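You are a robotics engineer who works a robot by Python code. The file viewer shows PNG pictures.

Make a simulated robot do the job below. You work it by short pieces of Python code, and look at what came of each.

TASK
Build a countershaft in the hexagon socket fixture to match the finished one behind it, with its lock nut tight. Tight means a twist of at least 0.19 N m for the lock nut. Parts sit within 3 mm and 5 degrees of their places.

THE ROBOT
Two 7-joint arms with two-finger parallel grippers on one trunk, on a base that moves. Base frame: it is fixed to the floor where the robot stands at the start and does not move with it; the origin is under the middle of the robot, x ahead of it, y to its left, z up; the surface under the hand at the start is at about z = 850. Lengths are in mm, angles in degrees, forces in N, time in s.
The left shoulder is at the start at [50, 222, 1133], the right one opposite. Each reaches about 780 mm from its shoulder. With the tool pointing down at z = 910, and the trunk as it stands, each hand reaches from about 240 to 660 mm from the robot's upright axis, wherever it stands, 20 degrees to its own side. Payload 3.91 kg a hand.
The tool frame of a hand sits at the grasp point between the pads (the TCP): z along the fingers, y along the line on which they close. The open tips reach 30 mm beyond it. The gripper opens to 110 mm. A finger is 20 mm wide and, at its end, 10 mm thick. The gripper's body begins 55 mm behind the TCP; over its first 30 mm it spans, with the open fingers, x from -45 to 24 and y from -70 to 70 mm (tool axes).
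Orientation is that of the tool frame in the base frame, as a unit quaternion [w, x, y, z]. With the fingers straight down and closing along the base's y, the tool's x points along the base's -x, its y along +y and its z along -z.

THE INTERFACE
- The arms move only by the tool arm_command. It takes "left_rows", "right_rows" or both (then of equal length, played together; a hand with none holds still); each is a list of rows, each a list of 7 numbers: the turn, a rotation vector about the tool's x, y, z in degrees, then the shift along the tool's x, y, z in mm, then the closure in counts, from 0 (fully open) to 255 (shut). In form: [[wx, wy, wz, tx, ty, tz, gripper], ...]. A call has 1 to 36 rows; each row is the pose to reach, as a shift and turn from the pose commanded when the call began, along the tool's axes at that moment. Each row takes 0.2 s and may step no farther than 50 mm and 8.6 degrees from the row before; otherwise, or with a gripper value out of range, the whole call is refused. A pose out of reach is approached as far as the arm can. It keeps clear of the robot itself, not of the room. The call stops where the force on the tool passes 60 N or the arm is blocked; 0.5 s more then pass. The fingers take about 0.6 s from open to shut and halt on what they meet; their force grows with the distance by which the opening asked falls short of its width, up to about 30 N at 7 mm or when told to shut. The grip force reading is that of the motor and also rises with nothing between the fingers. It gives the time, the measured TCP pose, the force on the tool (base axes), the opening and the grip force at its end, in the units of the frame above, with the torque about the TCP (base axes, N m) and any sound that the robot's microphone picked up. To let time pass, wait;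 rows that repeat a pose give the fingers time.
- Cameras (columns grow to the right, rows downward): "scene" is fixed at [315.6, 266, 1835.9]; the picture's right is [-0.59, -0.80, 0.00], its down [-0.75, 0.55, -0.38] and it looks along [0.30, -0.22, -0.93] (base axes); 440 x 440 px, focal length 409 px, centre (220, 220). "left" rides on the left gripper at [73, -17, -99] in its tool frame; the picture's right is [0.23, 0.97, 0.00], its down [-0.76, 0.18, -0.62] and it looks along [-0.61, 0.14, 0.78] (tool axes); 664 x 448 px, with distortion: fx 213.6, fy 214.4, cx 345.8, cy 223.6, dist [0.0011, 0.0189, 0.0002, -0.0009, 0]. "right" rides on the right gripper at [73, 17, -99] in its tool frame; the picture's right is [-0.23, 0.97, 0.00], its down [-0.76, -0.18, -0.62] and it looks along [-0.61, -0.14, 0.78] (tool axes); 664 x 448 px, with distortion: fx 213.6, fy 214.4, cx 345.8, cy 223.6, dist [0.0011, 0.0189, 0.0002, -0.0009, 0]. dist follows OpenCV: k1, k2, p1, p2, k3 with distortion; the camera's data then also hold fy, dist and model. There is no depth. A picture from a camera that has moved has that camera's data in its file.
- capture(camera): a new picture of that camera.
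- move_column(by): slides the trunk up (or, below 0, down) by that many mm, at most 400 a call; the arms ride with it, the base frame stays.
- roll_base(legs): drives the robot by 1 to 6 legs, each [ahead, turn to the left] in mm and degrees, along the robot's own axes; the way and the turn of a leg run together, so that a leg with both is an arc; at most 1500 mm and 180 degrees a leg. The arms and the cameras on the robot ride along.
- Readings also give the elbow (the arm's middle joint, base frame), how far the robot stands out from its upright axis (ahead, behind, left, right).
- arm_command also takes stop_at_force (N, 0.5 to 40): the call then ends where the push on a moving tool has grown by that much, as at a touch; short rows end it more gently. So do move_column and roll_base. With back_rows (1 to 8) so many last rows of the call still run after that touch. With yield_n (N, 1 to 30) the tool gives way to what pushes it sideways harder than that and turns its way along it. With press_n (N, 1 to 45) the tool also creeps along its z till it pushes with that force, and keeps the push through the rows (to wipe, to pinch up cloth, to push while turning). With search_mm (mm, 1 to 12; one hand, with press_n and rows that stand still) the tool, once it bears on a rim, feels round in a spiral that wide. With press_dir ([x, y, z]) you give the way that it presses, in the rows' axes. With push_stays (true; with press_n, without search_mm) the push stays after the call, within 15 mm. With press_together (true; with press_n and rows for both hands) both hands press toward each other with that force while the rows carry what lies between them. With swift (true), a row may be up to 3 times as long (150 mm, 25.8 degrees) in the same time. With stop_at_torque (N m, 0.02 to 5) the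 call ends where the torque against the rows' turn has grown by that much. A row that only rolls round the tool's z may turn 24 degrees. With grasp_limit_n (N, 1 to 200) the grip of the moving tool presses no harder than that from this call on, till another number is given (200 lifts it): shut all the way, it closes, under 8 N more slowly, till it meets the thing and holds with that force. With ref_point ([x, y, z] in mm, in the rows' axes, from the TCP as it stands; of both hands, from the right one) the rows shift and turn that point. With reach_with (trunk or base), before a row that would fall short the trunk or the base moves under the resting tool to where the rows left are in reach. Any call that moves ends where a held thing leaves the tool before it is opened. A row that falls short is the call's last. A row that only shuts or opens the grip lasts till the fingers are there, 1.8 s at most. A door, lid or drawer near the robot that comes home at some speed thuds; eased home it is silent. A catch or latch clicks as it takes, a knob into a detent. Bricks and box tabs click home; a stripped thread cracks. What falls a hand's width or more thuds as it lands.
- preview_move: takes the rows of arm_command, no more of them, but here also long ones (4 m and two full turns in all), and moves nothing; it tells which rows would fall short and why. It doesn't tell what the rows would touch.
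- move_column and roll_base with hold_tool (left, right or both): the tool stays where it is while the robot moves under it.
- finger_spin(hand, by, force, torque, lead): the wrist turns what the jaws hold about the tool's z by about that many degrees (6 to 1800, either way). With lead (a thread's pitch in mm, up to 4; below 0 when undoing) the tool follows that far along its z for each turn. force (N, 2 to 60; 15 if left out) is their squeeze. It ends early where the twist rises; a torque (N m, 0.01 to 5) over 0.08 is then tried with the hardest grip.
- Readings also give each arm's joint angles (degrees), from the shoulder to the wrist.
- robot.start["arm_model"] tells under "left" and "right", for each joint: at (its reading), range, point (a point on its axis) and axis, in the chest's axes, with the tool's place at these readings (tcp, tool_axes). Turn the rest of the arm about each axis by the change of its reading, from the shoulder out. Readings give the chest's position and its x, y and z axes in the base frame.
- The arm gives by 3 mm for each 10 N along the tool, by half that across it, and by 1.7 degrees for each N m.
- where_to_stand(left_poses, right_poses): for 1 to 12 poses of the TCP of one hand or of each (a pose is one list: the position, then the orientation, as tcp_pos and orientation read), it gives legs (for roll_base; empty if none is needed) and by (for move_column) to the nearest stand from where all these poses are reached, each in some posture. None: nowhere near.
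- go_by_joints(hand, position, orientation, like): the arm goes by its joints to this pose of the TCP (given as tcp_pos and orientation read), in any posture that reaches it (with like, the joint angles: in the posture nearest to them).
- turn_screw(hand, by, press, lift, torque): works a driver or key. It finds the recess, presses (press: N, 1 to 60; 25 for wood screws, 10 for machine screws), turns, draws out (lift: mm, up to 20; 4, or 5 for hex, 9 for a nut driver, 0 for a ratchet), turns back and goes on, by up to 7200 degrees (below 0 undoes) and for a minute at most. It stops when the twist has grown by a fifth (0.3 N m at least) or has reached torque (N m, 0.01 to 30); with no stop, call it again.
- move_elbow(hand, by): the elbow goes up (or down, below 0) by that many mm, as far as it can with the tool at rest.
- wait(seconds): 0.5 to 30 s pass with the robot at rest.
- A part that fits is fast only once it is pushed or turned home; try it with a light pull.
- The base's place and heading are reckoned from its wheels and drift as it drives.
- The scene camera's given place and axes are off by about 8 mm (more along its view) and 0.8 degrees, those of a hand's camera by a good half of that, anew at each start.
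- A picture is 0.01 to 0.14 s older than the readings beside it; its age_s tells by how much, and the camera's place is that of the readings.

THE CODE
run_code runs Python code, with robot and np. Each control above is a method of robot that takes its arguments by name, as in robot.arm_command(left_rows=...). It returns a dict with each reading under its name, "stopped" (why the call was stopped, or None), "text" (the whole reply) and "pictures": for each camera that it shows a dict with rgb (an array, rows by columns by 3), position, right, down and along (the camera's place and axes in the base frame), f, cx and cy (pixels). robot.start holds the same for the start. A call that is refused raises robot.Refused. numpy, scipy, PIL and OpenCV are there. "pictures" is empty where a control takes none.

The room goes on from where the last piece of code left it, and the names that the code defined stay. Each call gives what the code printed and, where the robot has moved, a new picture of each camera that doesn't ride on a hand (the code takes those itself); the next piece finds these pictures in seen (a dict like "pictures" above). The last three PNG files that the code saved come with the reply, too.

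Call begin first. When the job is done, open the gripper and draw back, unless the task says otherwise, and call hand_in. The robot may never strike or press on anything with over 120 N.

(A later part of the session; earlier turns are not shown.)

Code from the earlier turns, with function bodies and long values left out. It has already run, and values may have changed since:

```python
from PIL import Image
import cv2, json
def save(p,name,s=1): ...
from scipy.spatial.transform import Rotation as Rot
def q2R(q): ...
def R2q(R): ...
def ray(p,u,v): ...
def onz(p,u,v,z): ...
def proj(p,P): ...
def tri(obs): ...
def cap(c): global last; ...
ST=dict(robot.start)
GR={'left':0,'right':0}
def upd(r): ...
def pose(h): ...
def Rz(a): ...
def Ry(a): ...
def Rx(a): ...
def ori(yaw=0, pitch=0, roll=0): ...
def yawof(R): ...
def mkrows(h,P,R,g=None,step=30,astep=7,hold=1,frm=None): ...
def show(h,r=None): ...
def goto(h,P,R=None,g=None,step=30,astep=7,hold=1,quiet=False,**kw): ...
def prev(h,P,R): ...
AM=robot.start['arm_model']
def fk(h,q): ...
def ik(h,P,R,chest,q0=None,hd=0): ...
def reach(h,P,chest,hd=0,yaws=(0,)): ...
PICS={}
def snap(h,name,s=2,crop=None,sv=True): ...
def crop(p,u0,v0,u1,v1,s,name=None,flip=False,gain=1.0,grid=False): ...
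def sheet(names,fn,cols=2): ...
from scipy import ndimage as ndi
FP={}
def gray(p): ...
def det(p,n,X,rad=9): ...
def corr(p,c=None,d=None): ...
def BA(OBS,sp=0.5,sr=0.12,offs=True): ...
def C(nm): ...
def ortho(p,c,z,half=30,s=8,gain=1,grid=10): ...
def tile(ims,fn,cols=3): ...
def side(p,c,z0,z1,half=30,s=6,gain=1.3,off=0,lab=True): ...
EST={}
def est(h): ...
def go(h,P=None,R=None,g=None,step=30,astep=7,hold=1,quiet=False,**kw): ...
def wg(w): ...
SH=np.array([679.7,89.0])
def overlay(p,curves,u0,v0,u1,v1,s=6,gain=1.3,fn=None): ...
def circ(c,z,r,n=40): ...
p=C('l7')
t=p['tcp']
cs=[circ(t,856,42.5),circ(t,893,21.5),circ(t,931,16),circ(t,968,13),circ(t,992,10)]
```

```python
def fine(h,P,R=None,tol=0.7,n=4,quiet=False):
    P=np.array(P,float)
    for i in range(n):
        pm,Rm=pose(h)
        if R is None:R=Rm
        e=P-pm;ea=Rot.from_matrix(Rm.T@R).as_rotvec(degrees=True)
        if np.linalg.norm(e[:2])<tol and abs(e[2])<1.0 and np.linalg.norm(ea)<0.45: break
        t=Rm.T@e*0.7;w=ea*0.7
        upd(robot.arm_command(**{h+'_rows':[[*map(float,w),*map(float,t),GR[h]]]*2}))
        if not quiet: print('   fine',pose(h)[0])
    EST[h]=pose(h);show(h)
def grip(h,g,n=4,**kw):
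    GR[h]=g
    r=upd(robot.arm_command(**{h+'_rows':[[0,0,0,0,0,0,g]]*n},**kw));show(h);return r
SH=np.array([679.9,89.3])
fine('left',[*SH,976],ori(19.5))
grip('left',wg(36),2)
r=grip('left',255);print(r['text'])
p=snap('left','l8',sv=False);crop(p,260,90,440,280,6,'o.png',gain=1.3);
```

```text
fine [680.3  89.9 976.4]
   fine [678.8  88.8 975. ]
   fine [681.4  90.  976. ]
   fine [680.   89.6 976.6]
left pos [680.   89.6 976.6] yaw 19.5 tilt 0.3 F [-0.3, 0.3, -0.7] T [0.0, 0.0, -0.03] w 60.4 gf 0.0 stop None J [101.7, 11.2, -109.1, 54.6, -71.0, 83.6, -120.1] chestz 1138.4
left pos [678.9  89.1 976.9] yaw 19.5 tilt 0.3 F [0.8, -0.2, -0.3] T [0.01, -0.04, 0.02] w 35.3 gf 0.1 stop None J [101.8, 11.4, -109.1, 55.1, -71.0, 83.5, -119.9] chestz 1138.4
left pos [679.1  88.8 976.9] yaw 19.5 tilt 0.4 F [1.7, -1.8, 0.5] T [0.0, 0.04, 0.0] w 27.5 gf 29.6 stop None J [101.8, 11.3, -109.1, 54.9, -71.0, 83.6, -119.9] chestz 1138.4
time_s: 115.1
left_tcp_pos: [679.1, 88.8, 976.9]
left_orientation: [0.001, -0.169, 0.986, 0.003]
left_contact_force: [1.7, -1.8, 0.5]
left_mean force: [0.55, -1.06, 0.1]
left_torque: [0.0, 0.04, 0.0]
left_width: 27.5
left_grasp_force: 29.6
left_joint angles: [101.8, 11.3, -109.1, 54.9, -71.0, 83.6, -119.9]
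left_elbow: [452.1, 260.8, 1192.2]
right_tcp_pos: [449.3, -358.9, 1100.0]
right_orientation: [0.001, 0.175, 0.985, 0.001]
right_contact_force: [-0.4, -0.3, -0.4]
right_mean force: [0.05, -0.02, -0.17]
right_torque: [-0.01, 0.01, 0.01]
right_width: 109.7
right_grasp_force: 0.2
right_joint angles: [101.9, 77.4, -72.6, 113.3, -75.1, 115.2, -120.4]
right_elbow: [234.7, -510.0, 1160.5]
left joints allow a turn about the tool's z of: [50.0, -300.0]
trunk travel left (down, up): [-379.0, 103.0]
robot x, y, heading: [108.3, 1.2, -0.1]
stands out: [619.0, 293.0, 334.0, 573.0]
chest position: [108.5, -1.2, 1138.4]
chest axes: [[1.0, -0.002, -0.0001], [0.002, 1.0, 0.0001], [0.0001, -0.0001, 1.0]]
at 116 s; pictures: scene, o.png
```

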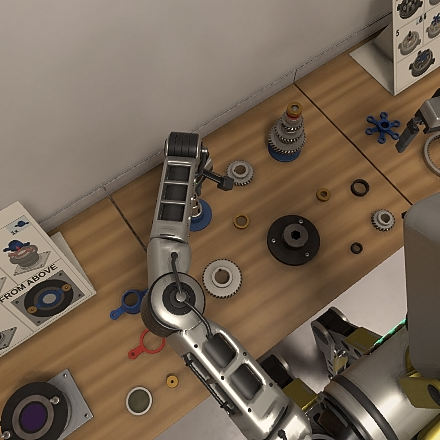

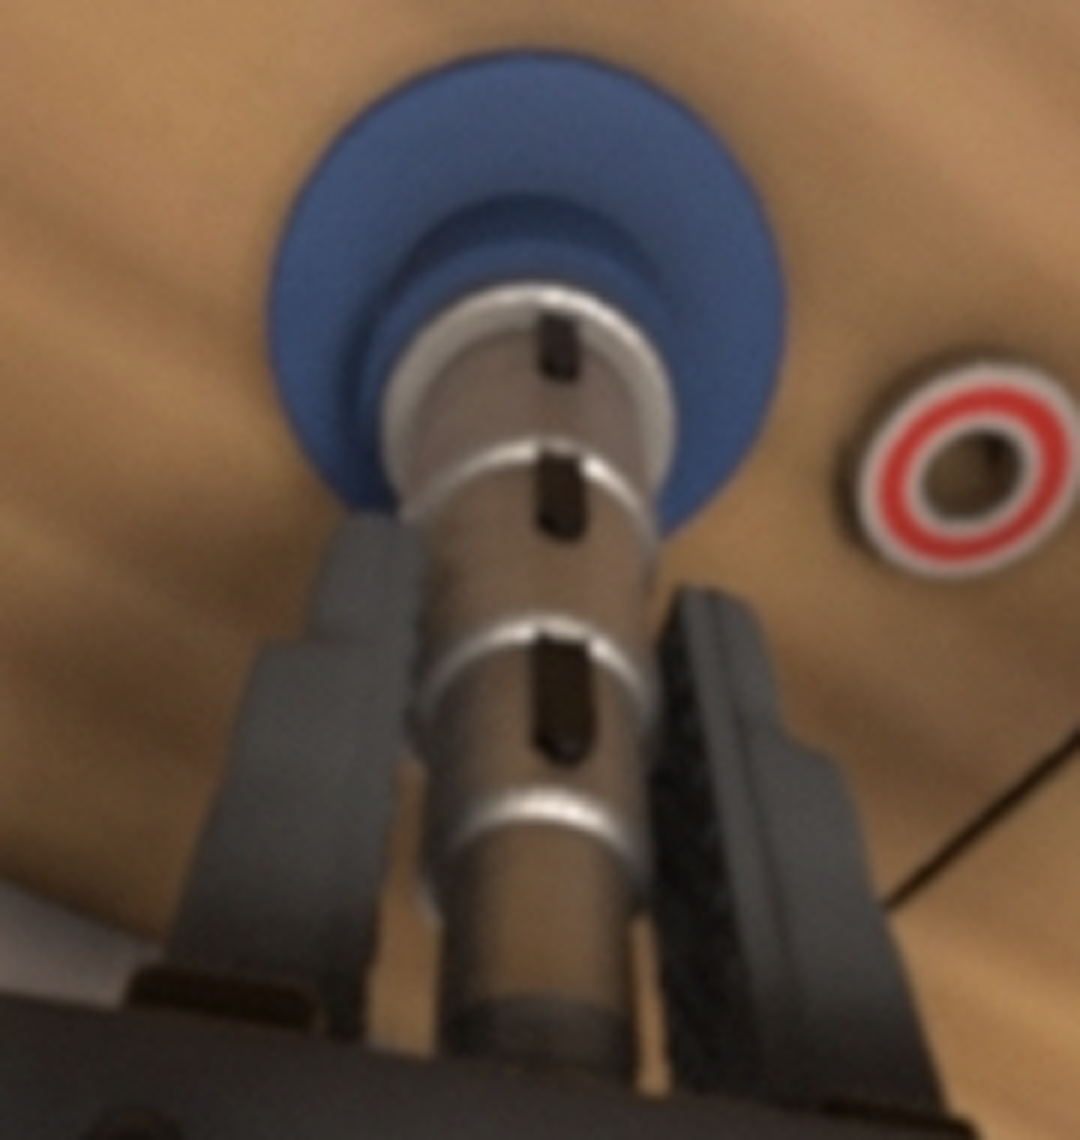

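```python
def rel(h,d,n=1,hold=1,w=(0,0,0),quiet=False,**kw):
    # d: shift in base axes; w: rotation vector in base axes (deg)
    R=pose(h)[1];t=R.T@np.array(d,float);wt=R.T@np.array(w,float)
    rows=[[*map(float,wt*i/n),*map(float,t*i/n),GR[h]] for i in range(1,n+1)];rows+=[rows[-1]]*hold
    r=upd(robot.arm_command(**{h+'_rows':rows},**kw));EST[h]=pose(h)
    if not quiet: show(h)
    for l in r['text'].split('\n'):
        if any(k in l for k in('sound','heard','click','thud','crack','stopped','search','felt','sank')): print('  >>',l)
    return r
def mf(h,t=1):
    r=upd(robot.wait(seconds=t));print('  meanF',r.get(h+'_mean force',r[h+'_contact_force']),'T',r[h+'_torque'],pose(h)[0]);return np.array(r.get(h+'_mean force',r[h+'_contact_force']))
rel('left',[0,0,8],4);mf('left')
rel('left',[0,0,15],5);mf('left')
p=snap('left','l9',sv=False);crop(p,260,90,440,280,4,'o.png',gain=1.3);
```

```text
left pos [677.9  88.4 984.5] yaw 19.5 tilt 0.4 F [0.1, 0.3, -7.7] T [0.01, -0.03, 0.0] w 27.5 gf 29.8 stop None J [102.7, 11.4, -108.7, 55.4, -70.8, 84.4, -119.6] chestz 1139.2
  meanF [-0.02, 0.17, -7.55] T [-0.03, 0.01, -0.03] [678.   88.6 984.6]
left pos [678.1  89.1 999.9] yaw 19.5 tilt 0.3 F [-0.1, -0.4, -7.8] T [0.0, 0.0, 0.03] w 27.5 gf 30.3 stop None J [103.9, 11.4, -108.0, 54.8, -70.3, 86.0, -120.0] chestz 1139.2
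  meanF [-0.01, 0.08, -7.53] T [-0.03, -0.01, 0.02] [ 678.1   88.6 1000. ]
at 122 s; pictures: scene, o.png
```

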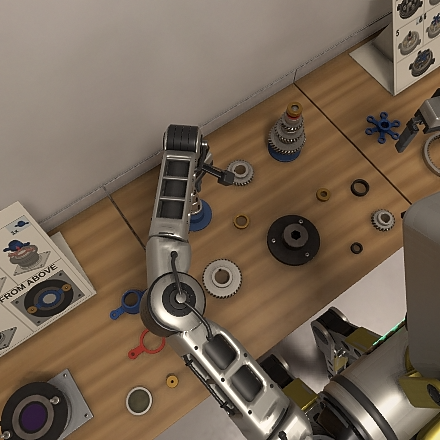

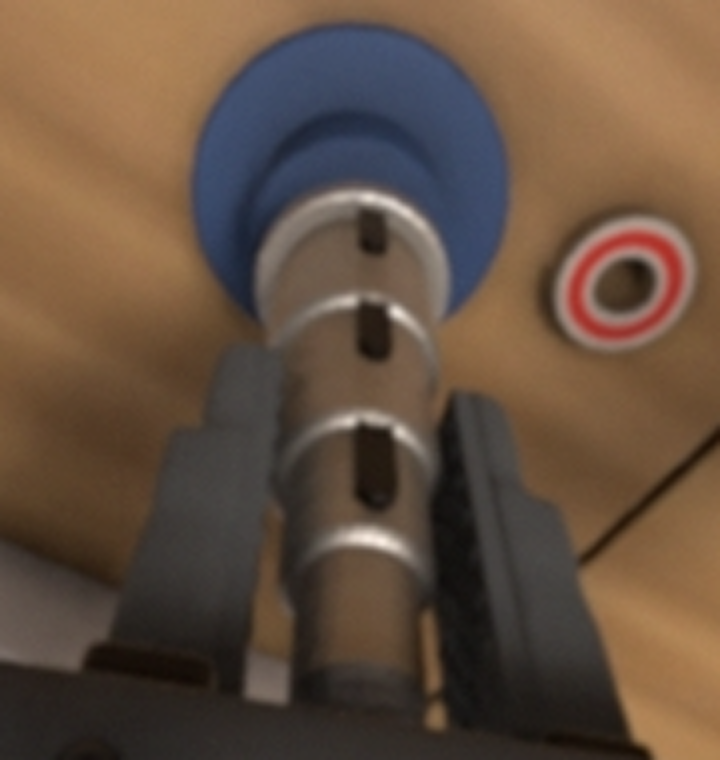

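```python
rel('left',[0,0,65],8)
FX=np.array([479.3,-71.0])
go('left',[*FX,1060],ori(0),step=15,astep=3)
EST.pop('right',None)
for y in (60,45,30):
    d=Rz(y)@[1,0,0];print(y,prev('right',[*(FX-85*d[:2]),935],ori(y,45)))
```

```text
left pos [ 679.5   89.4 1065.3] yaw 19.5 tilt 0.2 F [-0.1, 0.6, -8.1] T [0.02, 0.01, -0.02] w 27.5 gf 29.8 stop None J [109.1, 9.6, -105.2, 49.6, -68.3, 93.6, -122.4] chestz 1139.2
left pos [ 478.8  -72.2 1062.2] yaw -0.3 tilt 0.2 F [0.5, 0.4, -7.1] T [0.01, -0.04, -0.02] w 27.5 gf 29.4 stop None J [117.1, 2.1, -98.3, 88.5, -62.5, 84.1, -97.2] chestz 1137.4
60 every row is in reach
45 right hand would fall short: row 6, 7, 8, 9, 10 (row 6: joint 4 at its end (1 is at the shoulder); short by 19.0 mm and 5.0 degrees; the last pose is in reach with the trunk moved by 100.0 mm; with reach_with the robot looks for a place from which the rows are in reach)
30 right hand would fall short: row 5, 6, 7, 8, 9 (row 5: joint 4 at its end (1 is at the shoulder); short by 27.0 mm and 6.0 degrees; the last pose is in reach with the trunk moved by -250.0 mm; with reach_with the robot looks for a place from which the rows are in reach)
at 128 s; pictures: scene
```

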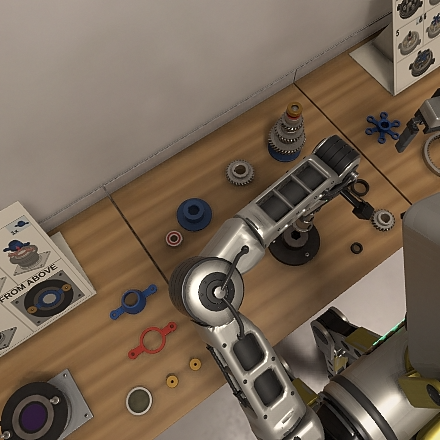

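```python
y=70;d=Rz(y)@[1,0,0]
print(prev('right',[*(FX-190*d[:2]),990],ori(y,45)))
go('right',[*(FX-190*d[:2]),990],ori(y,45))
print(prev('right',[*(FX-70*d[:2]),940],ori(y,52)))
go('right',[*(FX-70*d[:2]),940],ori(y,52),step=15)
p=snap('right','r7')
show('left')
tile([side(C('r7'),pose('left')[0],870,1000,35,8,1.5)],'o.png',1)
```

```text
right hand would fall short: row 8, 9, 10, 11, 12, 13 (row 8: joint 7 at its end (1 is at the shoulder); short by 5.0 mm and 3.0 degrees; another posture of the arm reaches the last pose; with reach_with the robot looks for a place from which the rows are in reach)
right pos [ 430.3 -295.3 1035.5] yaw 33.2 tilt 28.0 F [-0.9, 0.0, 0.1] T [-0.01, -0.01, 0.01] w 109.7 gf 0.0 stop None J [111.0, 96.9, -92.7, 133.9, -73.2, 77.3, -172.6] chestz 1132.5
right hand would fall short: row 1, 2, 3, 4, 5, 6 (row 1: joint 7 at its end (1 is at the shoulder); short by 14.0 mm and 3.0 degrees; another posture of the arm reaches the last pose; with reach_with the robot looks for a place from which the rows are in reach)
right pos [ 431.4 -278.  1025.6] yaw 37.4 tilt 31.0 F [0.2, -0.7, 0.0] T [0.03, 0.0, 0.0] w 109.7 gf 0.1 stop None J [165.5, 103.7, -145.9, 136.2, -79.9, 82.1, -173.1] chestz 1136.2
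left pos [ 479.1  -72.2 1061.7] yaw -0.3 tilt 0.3 F [-0.8, -0.3, -7.4] T [-0.03, 0.0, 0.0] w 27.5 gf 30.1 stop None J [117.4, 2.1, -98.6, 88.4, -62.2, 83.9, -97.4] chestz 1136.1
at 132 s; pictures: scene, r7.png, o.png
```

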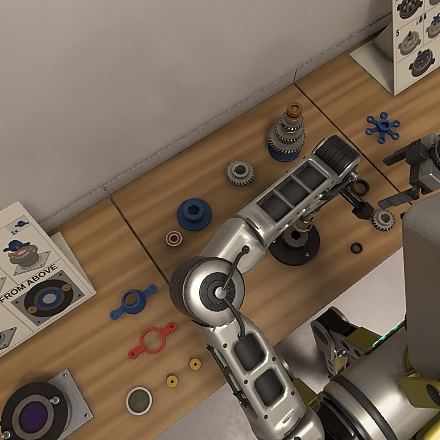

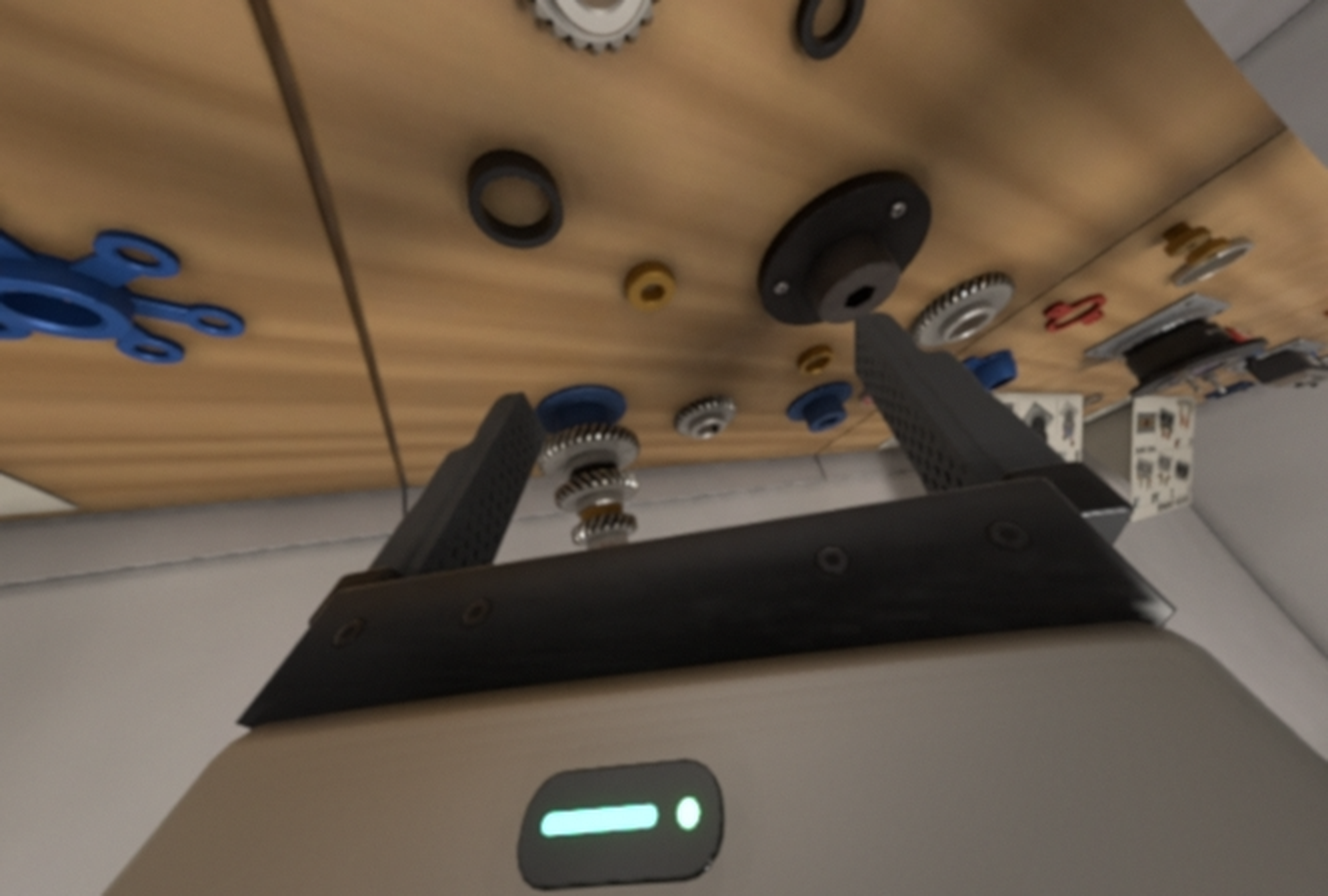

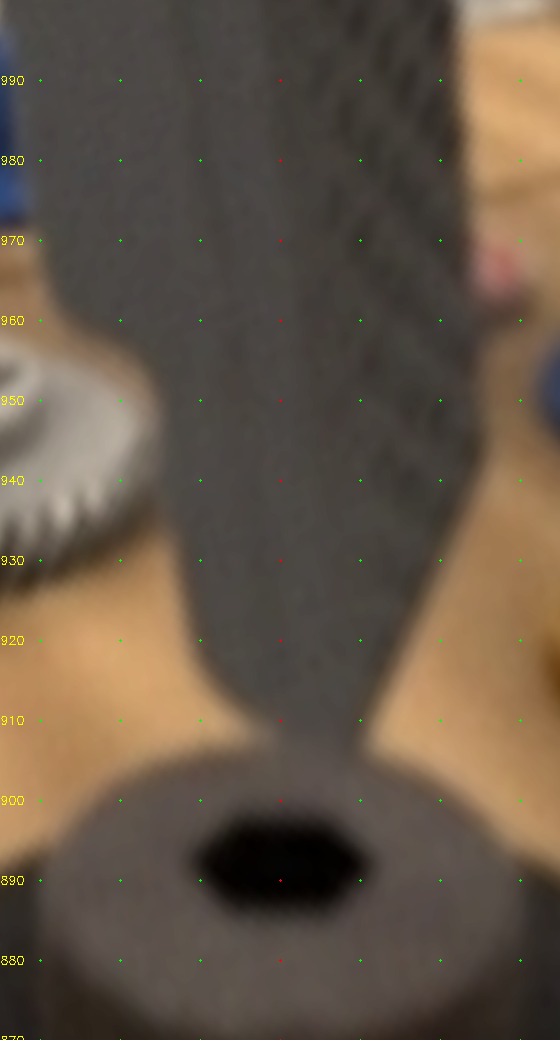

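```python
def gos(h,P=None,R=None,**kw):
    if P is None:P=est(h)[0]
    if R is None:R=est(h)[1]
    t=prev(h,P,R)
    if 'every row' not in t: raise RuntimeError(t)
    return go(h,P,R,**kw)
print(ST['right_elbow'])
ch=np.array(ST['chest position'])
for P,y,pt in [([500,-130,980],45,50),([520,-150,980],30,50),([540,-120,980],30,50),([480,-150,940],45,50),([460,-140,940],60,50),([540,-100,1000],40,50)]:
    q,e=ik('right',P,ori(y,pt),ch,[90,60,-93,124,-138,67,-107]);print(P,y,pt,q,round(e,1),fk('right',q)[2][3]+ch)
print(prev('right',[500,-250,1050],ori(10,25)))
```

```text
[159.4, -517.1, 1075.0]
[500, -130, 980] 45 50 [  89.5    69.88  -98.26  139.4  -126.1    41.07 -140.45] 0.0 [ 279.89 -495.11 1132.23]
[520, -150, 980] 30 50 [  87.8    67.85  -96.53  140.12 -138.29   51.97 -121.09] 0.0 [ 289.39 -490.62 1128.88]
[540, -120, 980] 30 50 [  87.74   59.08  -95.82  135.48 -139.33   54.89 -117.51] 0.0 [ 328.79 -467.55 1127.43]
[480, -150, 940] 45 50 [  84.44   75.52 -104.09  141.2  -136.71   35.18 -139.48] 0.0 [ 251.26 -505.76 1122.28]
[460, -140, 940] 60 50 [ 102.19   75.48 -122.42  138.73 -111.72   24.53 -170.  ] 0.0 [ 250.15 -506.32 1144.88]
[540, -100, 1000] 40 50 [  91.3    58.33  -94.72  132.75 -127.43   48.25 -130.82] 0.0 [ 332.18 -465.3  1138.43]
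every row is in reach
at 132 s; pictures: scene
```

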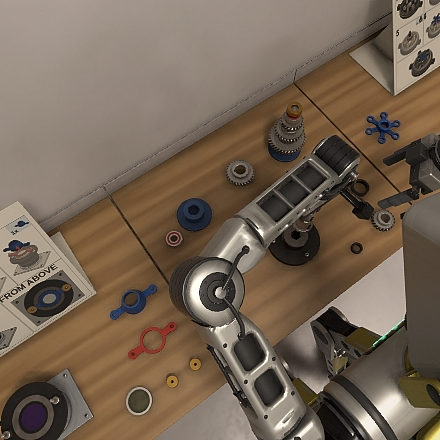

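```python
gos('right',[520,-290,1050],ori(5,25))
print(ST['right_elbow'])
r=upd(robot.move_elbow(hand='right',by=60));show('right');print(ST['right_elbow']);EST.clear()
gos('left',[590,-40,1100],ori(0),step=15,astep=3)
```

```text
right pos [ 518.1 -291.  1046.8] yaw 5.1 tilt 24.9 F [0.4, 0.0, 0.0] T [0.02, -0.02, -0.01] w 109.7 gf 0.1 stop None J [144.7, 70.9, -132.1, 125.3, -88.3, 71.6, -134.2] chestz 1130.5
[233.4, -498.9, 1216.3]
right pos [ 518.1 -291.1 1046.9] yaw 5.1 tilt 24.7 F [-0.5, -0.3, -0.6] T [0.04, -0.03, -0.02] w 109.7 gf 0.1 stop None J [154.9, 66.6, -145.5, 125.5, -85.9, 65.2, -134.3] chestz 1135.0
[227.0, -494.3, 1242.9]
left pos [ 589.4  -38.2 1097.4] yaw 0.2 tilt 0.2 F [-0.6, 0.4, -7.0] T [0.02, -0.02, -0.01] w 27.5 gf 29.3 stop None J [114.5, -0.3, -98.9, 60.3, -64.4, 94.8, -120.0] chestz 1135.0
at 137 s; pictures: scene
```

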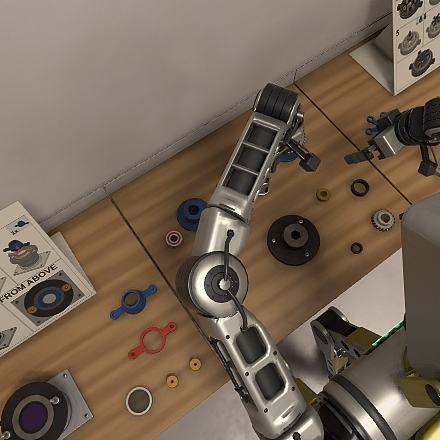

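```python
r=upd(robot.move_elbow(hand='right',by=-100));show('right');print(ST['right_elbow']);EST.clear()
y=40;d=Rz(y)@[1,0,0];S=pose('left')[0][:2]
gos('right',[*(S-150*d[:2]),1000],ori(y,45))
gos('right',[*(S-75*d[:2]),975],ori(y,53),step=15)
p=snap('right','r8')
show('left')
tile([side(C('r8'),pose('left')[0],950,1060,35,8,1.5)],'o.png',1)
```

```text
right pos [ 518.  -291.  1047.2] yaw 4.7 tilt 24.9 F [-0.2, -1.1, -0.1] T [0.0, -0.01, 0.01] w 109.7 gf 0.1 stop None J [100.0, 75.1, -82.0, 125.5, -95.3, 85.3, -134.1] chestz 1133.6
[253.1, -508.8, 1154.2]
Traceback (most recent call last):
  File "code31", line 4, in <module>
    gos('right',[*(S-150*d[:2]),1000],ori(y,45))
    ~~~^^^^^^^^^^^^^^^^^^^^^^^^^^^^^^^^^^^^^^^^^
  File "code29", line 6, in gos
    if 'every row' not in t: raise RuntimeError(t)
                             ^^^^^^^^^^^^^^^^^^^^^
RuntimeError: right hand would fall short: row 6 (row 6: joint 4 at its end (1 is at the shoulder); short by 10.0 mm and 2.0 degrees; the last pose is in reach with the trunk moved by -50.0 mm; with reach_with the robot looks for a place from which the rows are in reach)
at 139 s; pictures: scene
```

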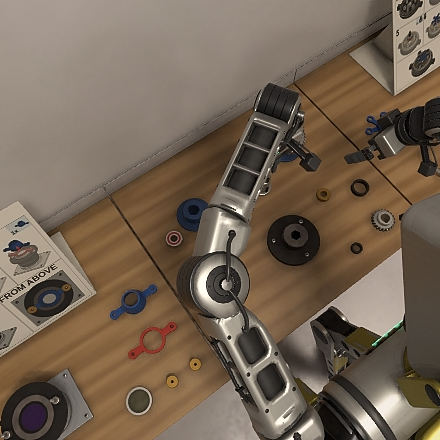

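```python
gos('right',[540,-180,1010],ori(25,40))
gos('right',[*(S-70*d[:2]),975],ori(y,53),step=15)
p=snap('right','r8')
show('left')
tile([side(C('r8'),pose('left')[0],950,1060,35,8,1.5)],'o.png',1)
```

```text
right pos [ 538.6 -176.2 1011. ] yaw 25.3 tilt 40.0 F [0.2, 0.4, 0.0] T [0.0, -0.01, -0.03] w 109.7 gf 0.0 stop None J [89.8, 65.3, -84.2, 132.8, -114.7, 65.4, -132.4] chestz 1133.6
right pos [540.8 -83.4 976.2] yaw 39.7 tilt 53.1 F [-0.3, -0.4, -0.7] T [0.0, 0.04, -0.01] w 109.7 gf 0.0 stop None J [77.4, 55.4, -86.5, 132.8, -138.9, 50.3, -127.9] chestz 1133.6
left pos [ 589.3  -38.4 1097.4] yaw 0.2 tilt 0.2 F [-0.2, -0.9, -6.9] T [0.02, -0.01, 0.0] w 27.5 gf 30.0 stop None J [115.1, -0.4, -99.6, 60.1, -63.6, 94.5, -120.2] chestz 1133.6
at 143 s; pictures: scene, r8.png, o.png
```

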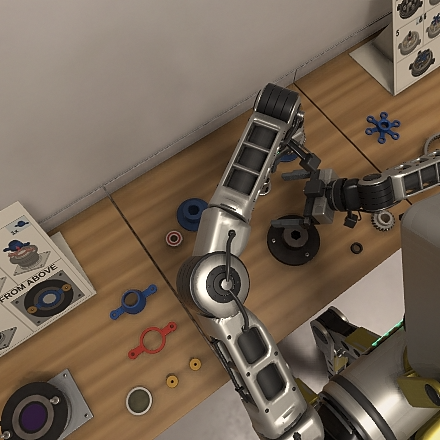

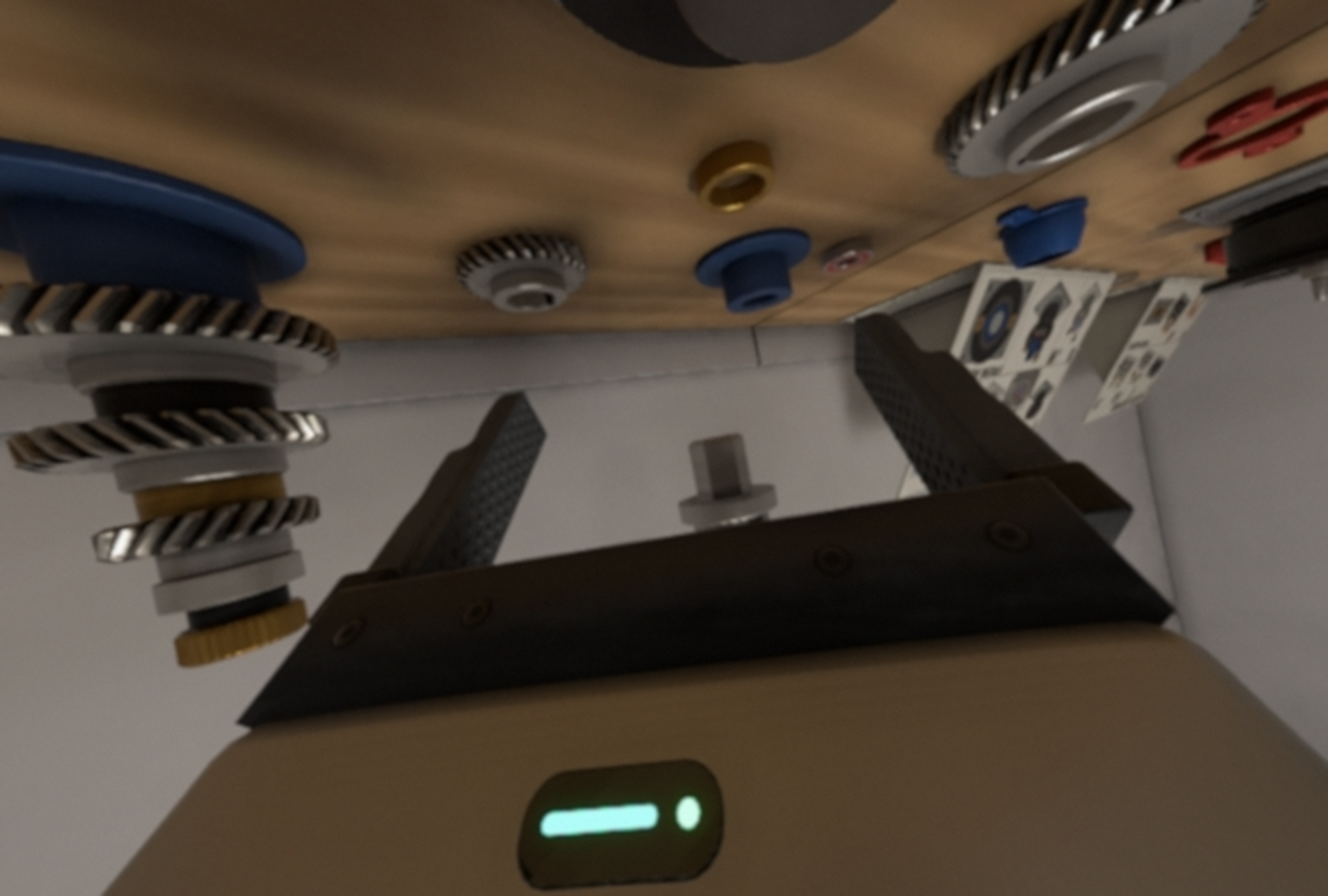

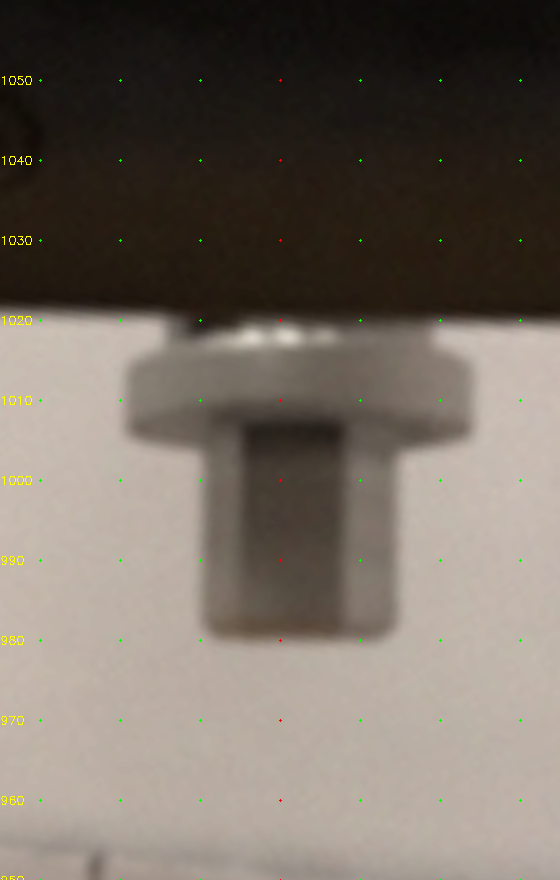

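```python
res=[]
ims=[]
for yy in (0,-30,30,90,150,180):
    gos('left',[589,-38,1090],ori(yy),astep=6,quiet=True)
    p=snap('right','h%d'%yy,sv=False);pl,Rl=pose('left');q=C('h%d'%yy)
    tip=pl+Rl@[0,0,105]
    dd=tip[:2]-q['position'][:2];va=np.degrees(np.arctan2(dd[1],dd[0]))
    im=side(q,tip,tip[2]-20,tip[2]+25,25,8,1.5,lab=False);ims.append(im)
    g=im.astype(float).mean(2)[200:270].mean(0);dg=np.abs(ndi.gaussian_filter1d(g,4,order=1))
    pk=[i for i in range(1,len(dg)-1) if dg[i]>dg[i-1] and dg[i]>=dg[i+1] and dg[i]>0.3]
    e=(np.array(pk)+.5)/8-25
    print(yy,'yaw %.2f view %.2f'%(yawof(Rl),va),pl,tip,np.linalg.norm(dd),e,dg[pk]);res.append((yawof(Rl),va,e))
tile(ims,'o.png',3)
```

```text
0 yaw 0.23 view 35.42 [ 590.8  -38.7 1090.3] [590.59 -38.49 985.3 ] 190.20678503617387 [-11.31  -6.81   6.44  13.19] [3.69 1.12 2.15 3.67]
-30 yaw -30.13 view 35.81 [ 588.2  -38.7 1092.1] [588.   -38.65 987.1 ] 187.95083364583215 [-10.06  -0.06  11.94] [5.03 0.33 5.47]
30 yaw 29.80 view 35.75 [ 589.   -38.  1089.8] [588.85 -38.26 984.8 ] 188.87049490368585 [-9.56  0.94 12.44] [4.87 0.51 5.49]
90 yaw 89.84 view 35.80 [ 588.8  -37.7 1089.5] [589.39 -37.7  984.5 ] 189.63482442173967 [-9.94  0.31 11.94] [4.33 0.36 4.58]
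150 yaw 150.09 view 35.88 [ 589.3  -38.  1090.1] [588.95 -37.69 985.1 ] 189.28062457236717 [-10.69  -0.06  11.44] [4.54 0.31 4.78]
180 yaw 179.77 view 36.02 [ 589.7  -37.  1090.3] [589.7  -36.58 985.3 ] 190.5406471001141 [-11.19  -6.69   6.31  13.31] [3.75 1.36 2.33 3.39]
at 157 s; pictures: scene, o.png
```

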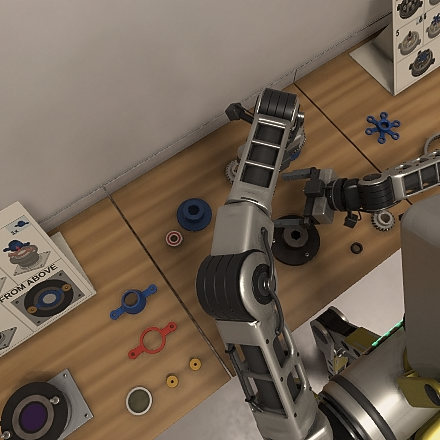

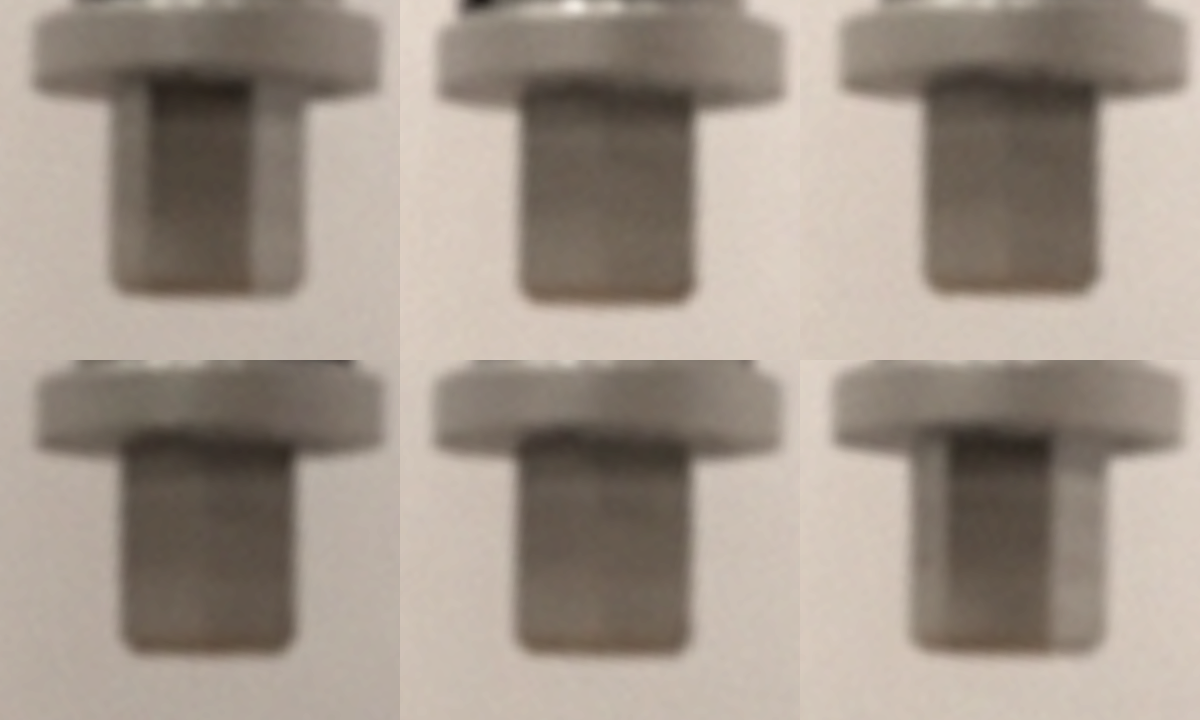

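```python
GL=np.array([505,130]);GM=np.array([703,-80]);GS=np.array([385,-293])
tile([ortho(C(n),GL,876,50,4,1.3) for n in ('lc0','lc1','lc10','rc9')]+[ortho(C(n),GM,874,50,4,1.3) for n in ('l4','l6','l7','l1')]+[ortho(C(n),GS,874,50,4,1.3) for n in ('r5','r6','rc8','lc8')],'o.png',4)
```

```text
at 157 s; pictures: o.png
```

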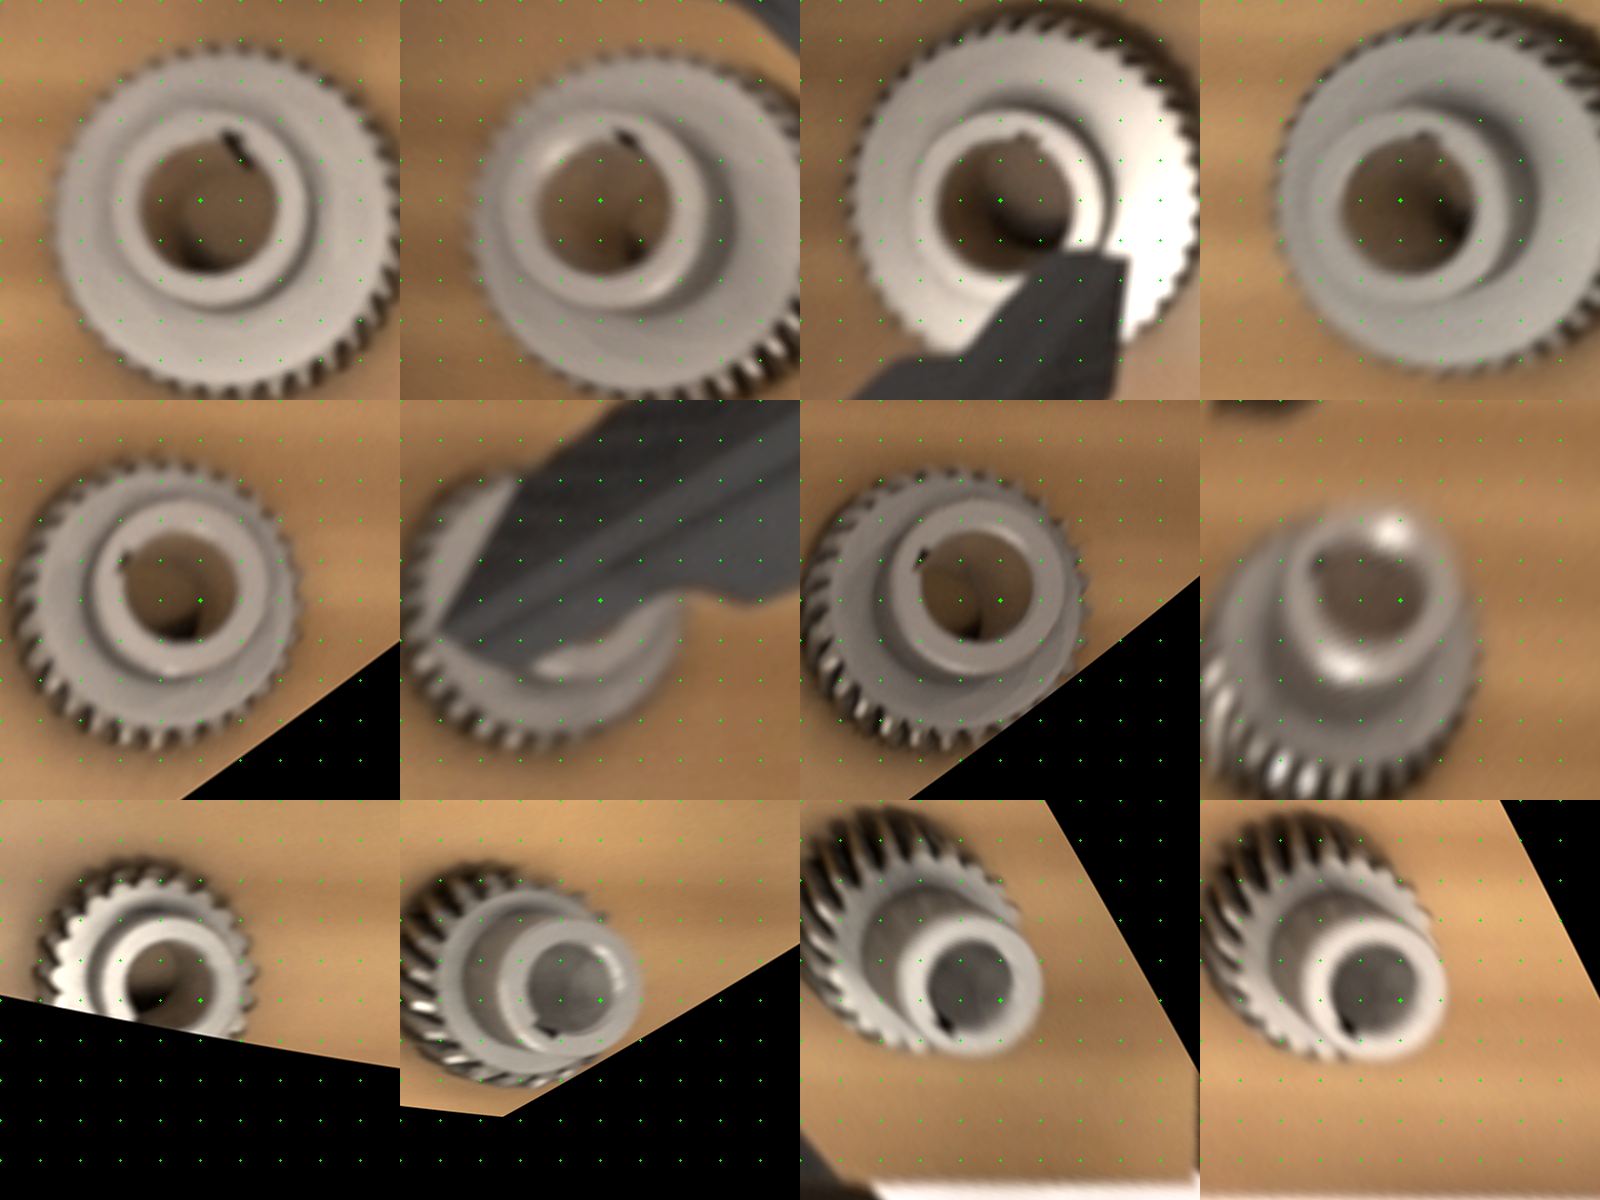

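```python
ch=np.array([108.5,-1.2,1135])
def margin(h,q):
    lo,hi=np.array(AM[h]['range']).T;return np.minimum(q-lo,hi-q).min()
for nm,h,P,q0 in [('GLpick','left',[503.5,128,880],[105,25,-115,115,-120,65,-70]),('GLhigh','left',[479,-71,1070],[115,5,-105,110,-100,65,-90]),('GLlow','left',[479,-71,930],[105,5,-110,110,-110,65,-80]),('BKpick','right',[485,-305,880],[80,60,-95,125,-130,65,-100]),('BKhigh','right',[479,-71,1070],[95,35,-88,125,-110,70,-100]),('BKlow','right',[479,-71,950],[85,35,-90,125,-120,65,-100])]:
    s=nm+' '
    for yy in range(-90,91,15):
        q,e=ik(h,P,ori(yy,45),ch,q0);s+=f'{yy}:{"%.0f"%margin(h,q) if e<1 else "x"} '
    print(s)
```

```text
GLpick -90:x -75:x -60:2 -45:5 -30:2 -15:2 0:9 15:13 30:19 45:16 60:14 75:13 90:12 
GLhigh -90:5 -75:12 -60:21 -45:19 -30:20 -15:24 0:21 15:14 30:8 45:4 60:x 75:x 90:x 
GLlow -90:8 -75:19 -60:21 -45:19 -30:20 -15:22 0:15 15:9 30:4 45:2 60:x 75:x 90:x 
BKpick -90:2 -75:2 -60:3 -45:9 -30:3 -15:x 0:2 15:8 30:13 45:2 60:x 75:x 90:x 
BKhigh -90:2 -75:2 -60:2 -45:2 -30:3 -15:8 0:7 15:3 30:3 45:5 60:10 75:x 90:x 
BKlow -90:2 -75:2 -60:2 -45:2 -30:2 -15:3 0:6 15:2 30:x 45:4 60:9 75:x 90:x
at 157 s; pictures: none, as the robot has not moved
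```

```python
gos('right',[540,-180,1010],ori(25,40))
gos('right',[500,-330,1080],ori(0,10))
gos('left',[530,-60,1080],ori(90.2),step=15,astep=6)
gos('left',[479,-70.5,1050],ori(90.2),step=15)
gos('left',[479,-70.5,1016],ori(90.2),step=8)
fine('left',[479,-70.5,1015],ori(90.2))
def locfix(nm):
    p=corr(PICS[nm]);out=[]
    for n in('s0','s1','s2'):
        d_=det(p,n,FP[n],9)
        if d_ is not None and np.linalg.norm(d_-proj(p,FP[n])[0])<4: out.append((n,(onz(p,*d_,FP[n][2])-FP[n])[:2]))
    print('screw offsets',out);return np.mean([o[1] for o in out],0) if out else None
p=snap('left','l10');locfix('l10')
```

```text
right pos [ 538.3 -182.9 1008.7] yaw 25.2 tilt 40.0 F [0.8, 1.2, 0.5] T [0.03, 0.01, -0.02] w 109.7 gf 0.1 stop None J [87.7, 66.7, -82.2, 132.8, -114.3, 65.1, -133.9] chestz 1133.2
right pos [ 499.3 -329.5 1081.5] yaw 0.1 tilt 9.8 F [1.5, -0.2, 0.1] T [0.02, 0.0, -0.01] w 109.7 gf 0.1 stop None J [104.6, 72.5, -79.1, 113.7, -82.6, 103.6, -138.0] chestz 1132.7
left pos [ 529.6  -60.3 1080.9] yaw 90.3 tilt 0.3 F [-0.4, 0.5, -6.4] T [0.0, 0.01, 0.01] w 27.5 gf 30.0 stop None J [123.4, 0.0, -107.7, 76.3, -53.2, 83.5, -20.8] chestz 1133.7
left pos [ 477.6  -71.7 1050.7] yaw 90.4 tilt 0.3 F [1.1, -0.5, -7.5] T [-0.02, 0.04, 0.01] w 27.5 gf 29.9 stop None J [124.0, 0.5, -107.2, 88.8, -54.2, 76.5, -10.7] chestz 1133.7
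left pos [ 479.6  -71.  1014.9] yaw 89.8 tilt 0.2 F [-1.0, -0.5, -7.7] T [0.06, 0.0, 0.02] w 27.5 gf 30.2 stop None J [121.7, -0.6, -110.6, 90.7, -56.7, 72.1, -10.0] chestz 1132.3
   fine [ 479.2  -70.9 1015.2]
left pos [ 479.2  -70.9 1015.2] yaw 90.2 tilt 0.1 F [0.0, 0.4, -8.4] T [0.01, 0.0, -0.03] w 27.5 gf 30.2 stop None J [121.8, -0.4, -110.6, 91.0, -56.9, 71.7, -9.5] chestz 1132.3
screw offsets [('s0', array([-1.36,  0.77])), ('s1', array([-1.5 ,  0.62]))]
at 168 s; pictures: scene, l10.png
```

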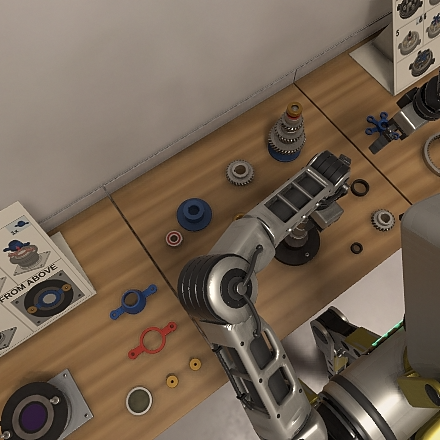

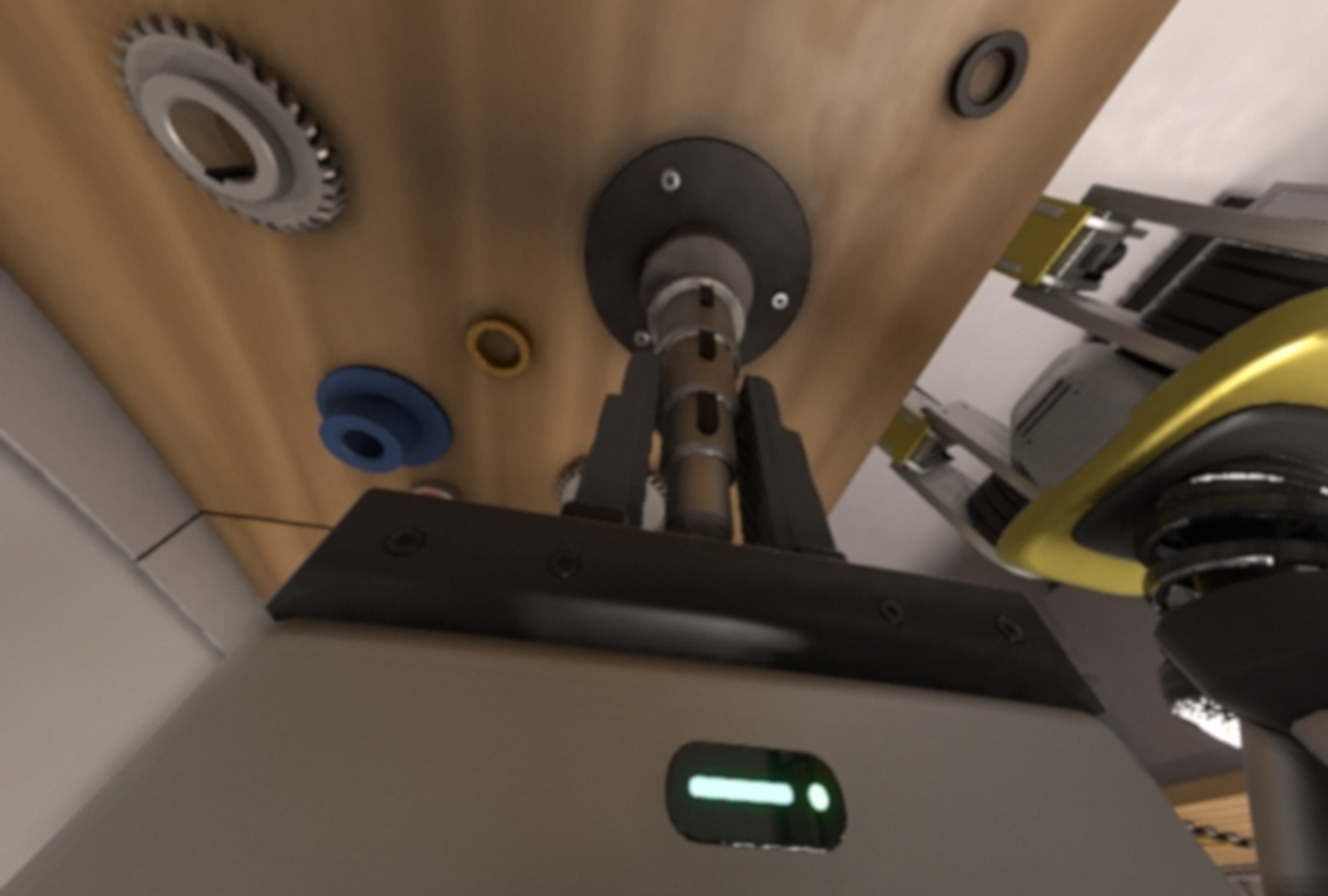

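```python
FC=np.array([479.2,-70.9])
rel('left',[-1.0,0.5,0])
p=snap('left','l11',sv=False);o=locfix('l11');print('err',FC+o-p['tcp'][:2])
r=rel('left',[0,0,-12],12,stop_at_force=4);print(r['stopped']);mf('left')
```

```text
left pos [ 478.   -69.2 1015.3] yaw 90.2 tilt 0.1 F [0.4, 0.1, -8.1] T [0.0, 0.01, -0.03] w 27.5 gf 29.7 stop None J [122.0, -0.2, -110.5, 91.4, -56.8, 71.7, -9.4] chestz 1132.3
screw offsets [('s0', array([0.38, 0.87])), ('s1', array([0.43, 0.65]))]
err [ 1.51 -0.94]
left pos [ 477.9  -68.8 1008.5] yaw 90.2 tilt 0.4 F [0.0, -0.8, -5.9] T [-0.1, -0.1, -0.01] w 27.5 gf 30.3 stop stopped in row 10 (left hand): the force on the tool changed by as much as was asked; the commanded pose now lies on the row's line, as far along as the tool got J [121.5, -0.2, -111.0, 92.1, -57.6, 70.7, -8.9] chestz 1132.3
  >> stopped in row 10 (left hand): the force on the tool changed by as much as was asked; the commanded pose now lies on the row's line, as far along as the tool got
stopped in row 10 (left hand): the force on the tool changed by as much as was asked; the commanded pose now lies on the row's line, as far along as the tool got
  meanF [0.93, -1.02, -6.54] T [-0.12, -0.07, 0.01] [ 477.9  -68.9 1008.5]
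at 172 s; pictures: scene
```

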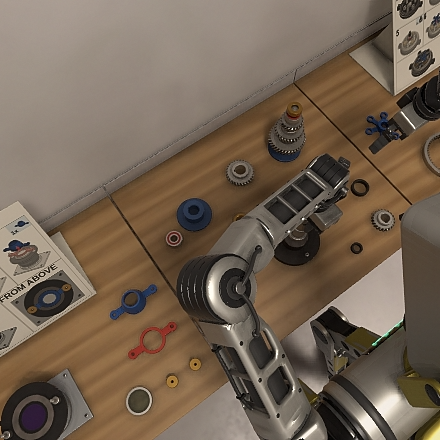

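```python
rel('left',[0.8,-0.8,0]);mf('left')
r=rel('left',[0,0,-8],10,stop_at_force=5);mf('left')
```

```text
left pos [ 478.7  -69.2 1007.8] yaw 90.2 tilt 0.2 F [-1.4, -0.8, -6.3] T [-0.06, 0.09, -0.01] w 27.5 gf 29.8 stop None J [121.2, -0.3, -111.0, 91.7, -57.5, 70.8, -9.2] chestz 1132.3
  meanF [-0.22, -0.54, -5.92] T [-0.09, 0.08, 0.0] [ 478.7  -69.4 1007.7]
left pos [ 479.1  -70.3 1006.7] yaw 90.2 tilt 0.1 F [-0.9, -0.9, -7.5] T [-0.04, 0.01, 0.01] w 27.5 gf 30.0 stop stopped in row 3 (left hand): the force on the tool changed by as much as was asked; the commanded pose now lies on the row's line, as far along as the tool got J [121.2, -0.5, -111.0, 91.4, -57.5, 71.0, -9.2] chestz 1132.3
  >> stopped in row 3 (left hand): the force on the tool changed by as much as was asked; the commanded pose now lies on the row's line, as far along as the tool got
  meanF [-0.26, -0.51, -6.53] T [-0.11, -0.02, -0.01] [ 478.7  -70.  1006.6]
at 177 s; pictures: scene
```

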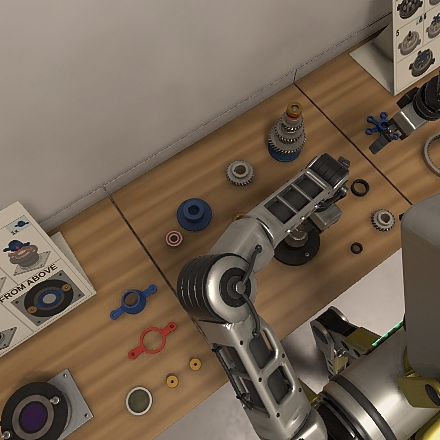

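```python
r=upd(robot.arm_command(left_rows=[[0,0,0,0,0,0,255]]*3,press_n=10,search_mm=3));print(r['text']);EST.clear()
p=snap('left','l12',sv=False);crop(p,260,60,440,280,4,'o.png',gain=1.3);
```

```text
time_s: 195.0
left_tcp_pos: [482.0, -73.0, 986.0]
left_orientation: [0.0, -0.702, 0.712, 0.011]
left_contact_force: [-5.7, 2.3, 0.0]
left_mean force: [-0.83, 0.06, -0.29]
left_torque: [0.14, 0.37, 0.01]
left_width: 27.5
left_grasp_force: 30.2
left_joint angles: [117.3, -1.9, -111.5, 89.7, -60.0, 71.4, -9.7]
left_elbow: [424.7, 193.1, 1265.2]
right_tcp_pos: [498.6, -328.9, 1082.0]
right_orientation: [0.086, 0.0, 0.996, -0.003]
right_contact_force: [0.1, 0.0, 0.3]
right_mean force: [-0.06, -0.01, -0.07]
right_torque: [0.02, -0.01, 0.01]
right_width: 109.7
right_grasp_force: 0.2
right_joint angles: [104.4, 72.6, -79.2, 113.8, -82.8, 103.4, -138.0]
right_elbow: [259.1, -501.4, 1162.9]
left joints allow a turn about the tool's z of: [170.0, -190.0]
the left tool went since the first touch: [2.5, -2.0, 0.6]
trunk travel left (down, up): [-375.0, 107.0]
robot x, y, heading: [108.3, 1.3, -0.1]
stands out: [431.0, 293.0, 293.0, 565.0]
chest position: [107.5, -1.1, 1132.6]
chest axes: [[1.0, -0.0019, 0.0005], [0.0019, 1.0, -0.0002], [-0.0005, 0.0002, 1.0]]
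at 195 s; pictures: scene, o.png
```

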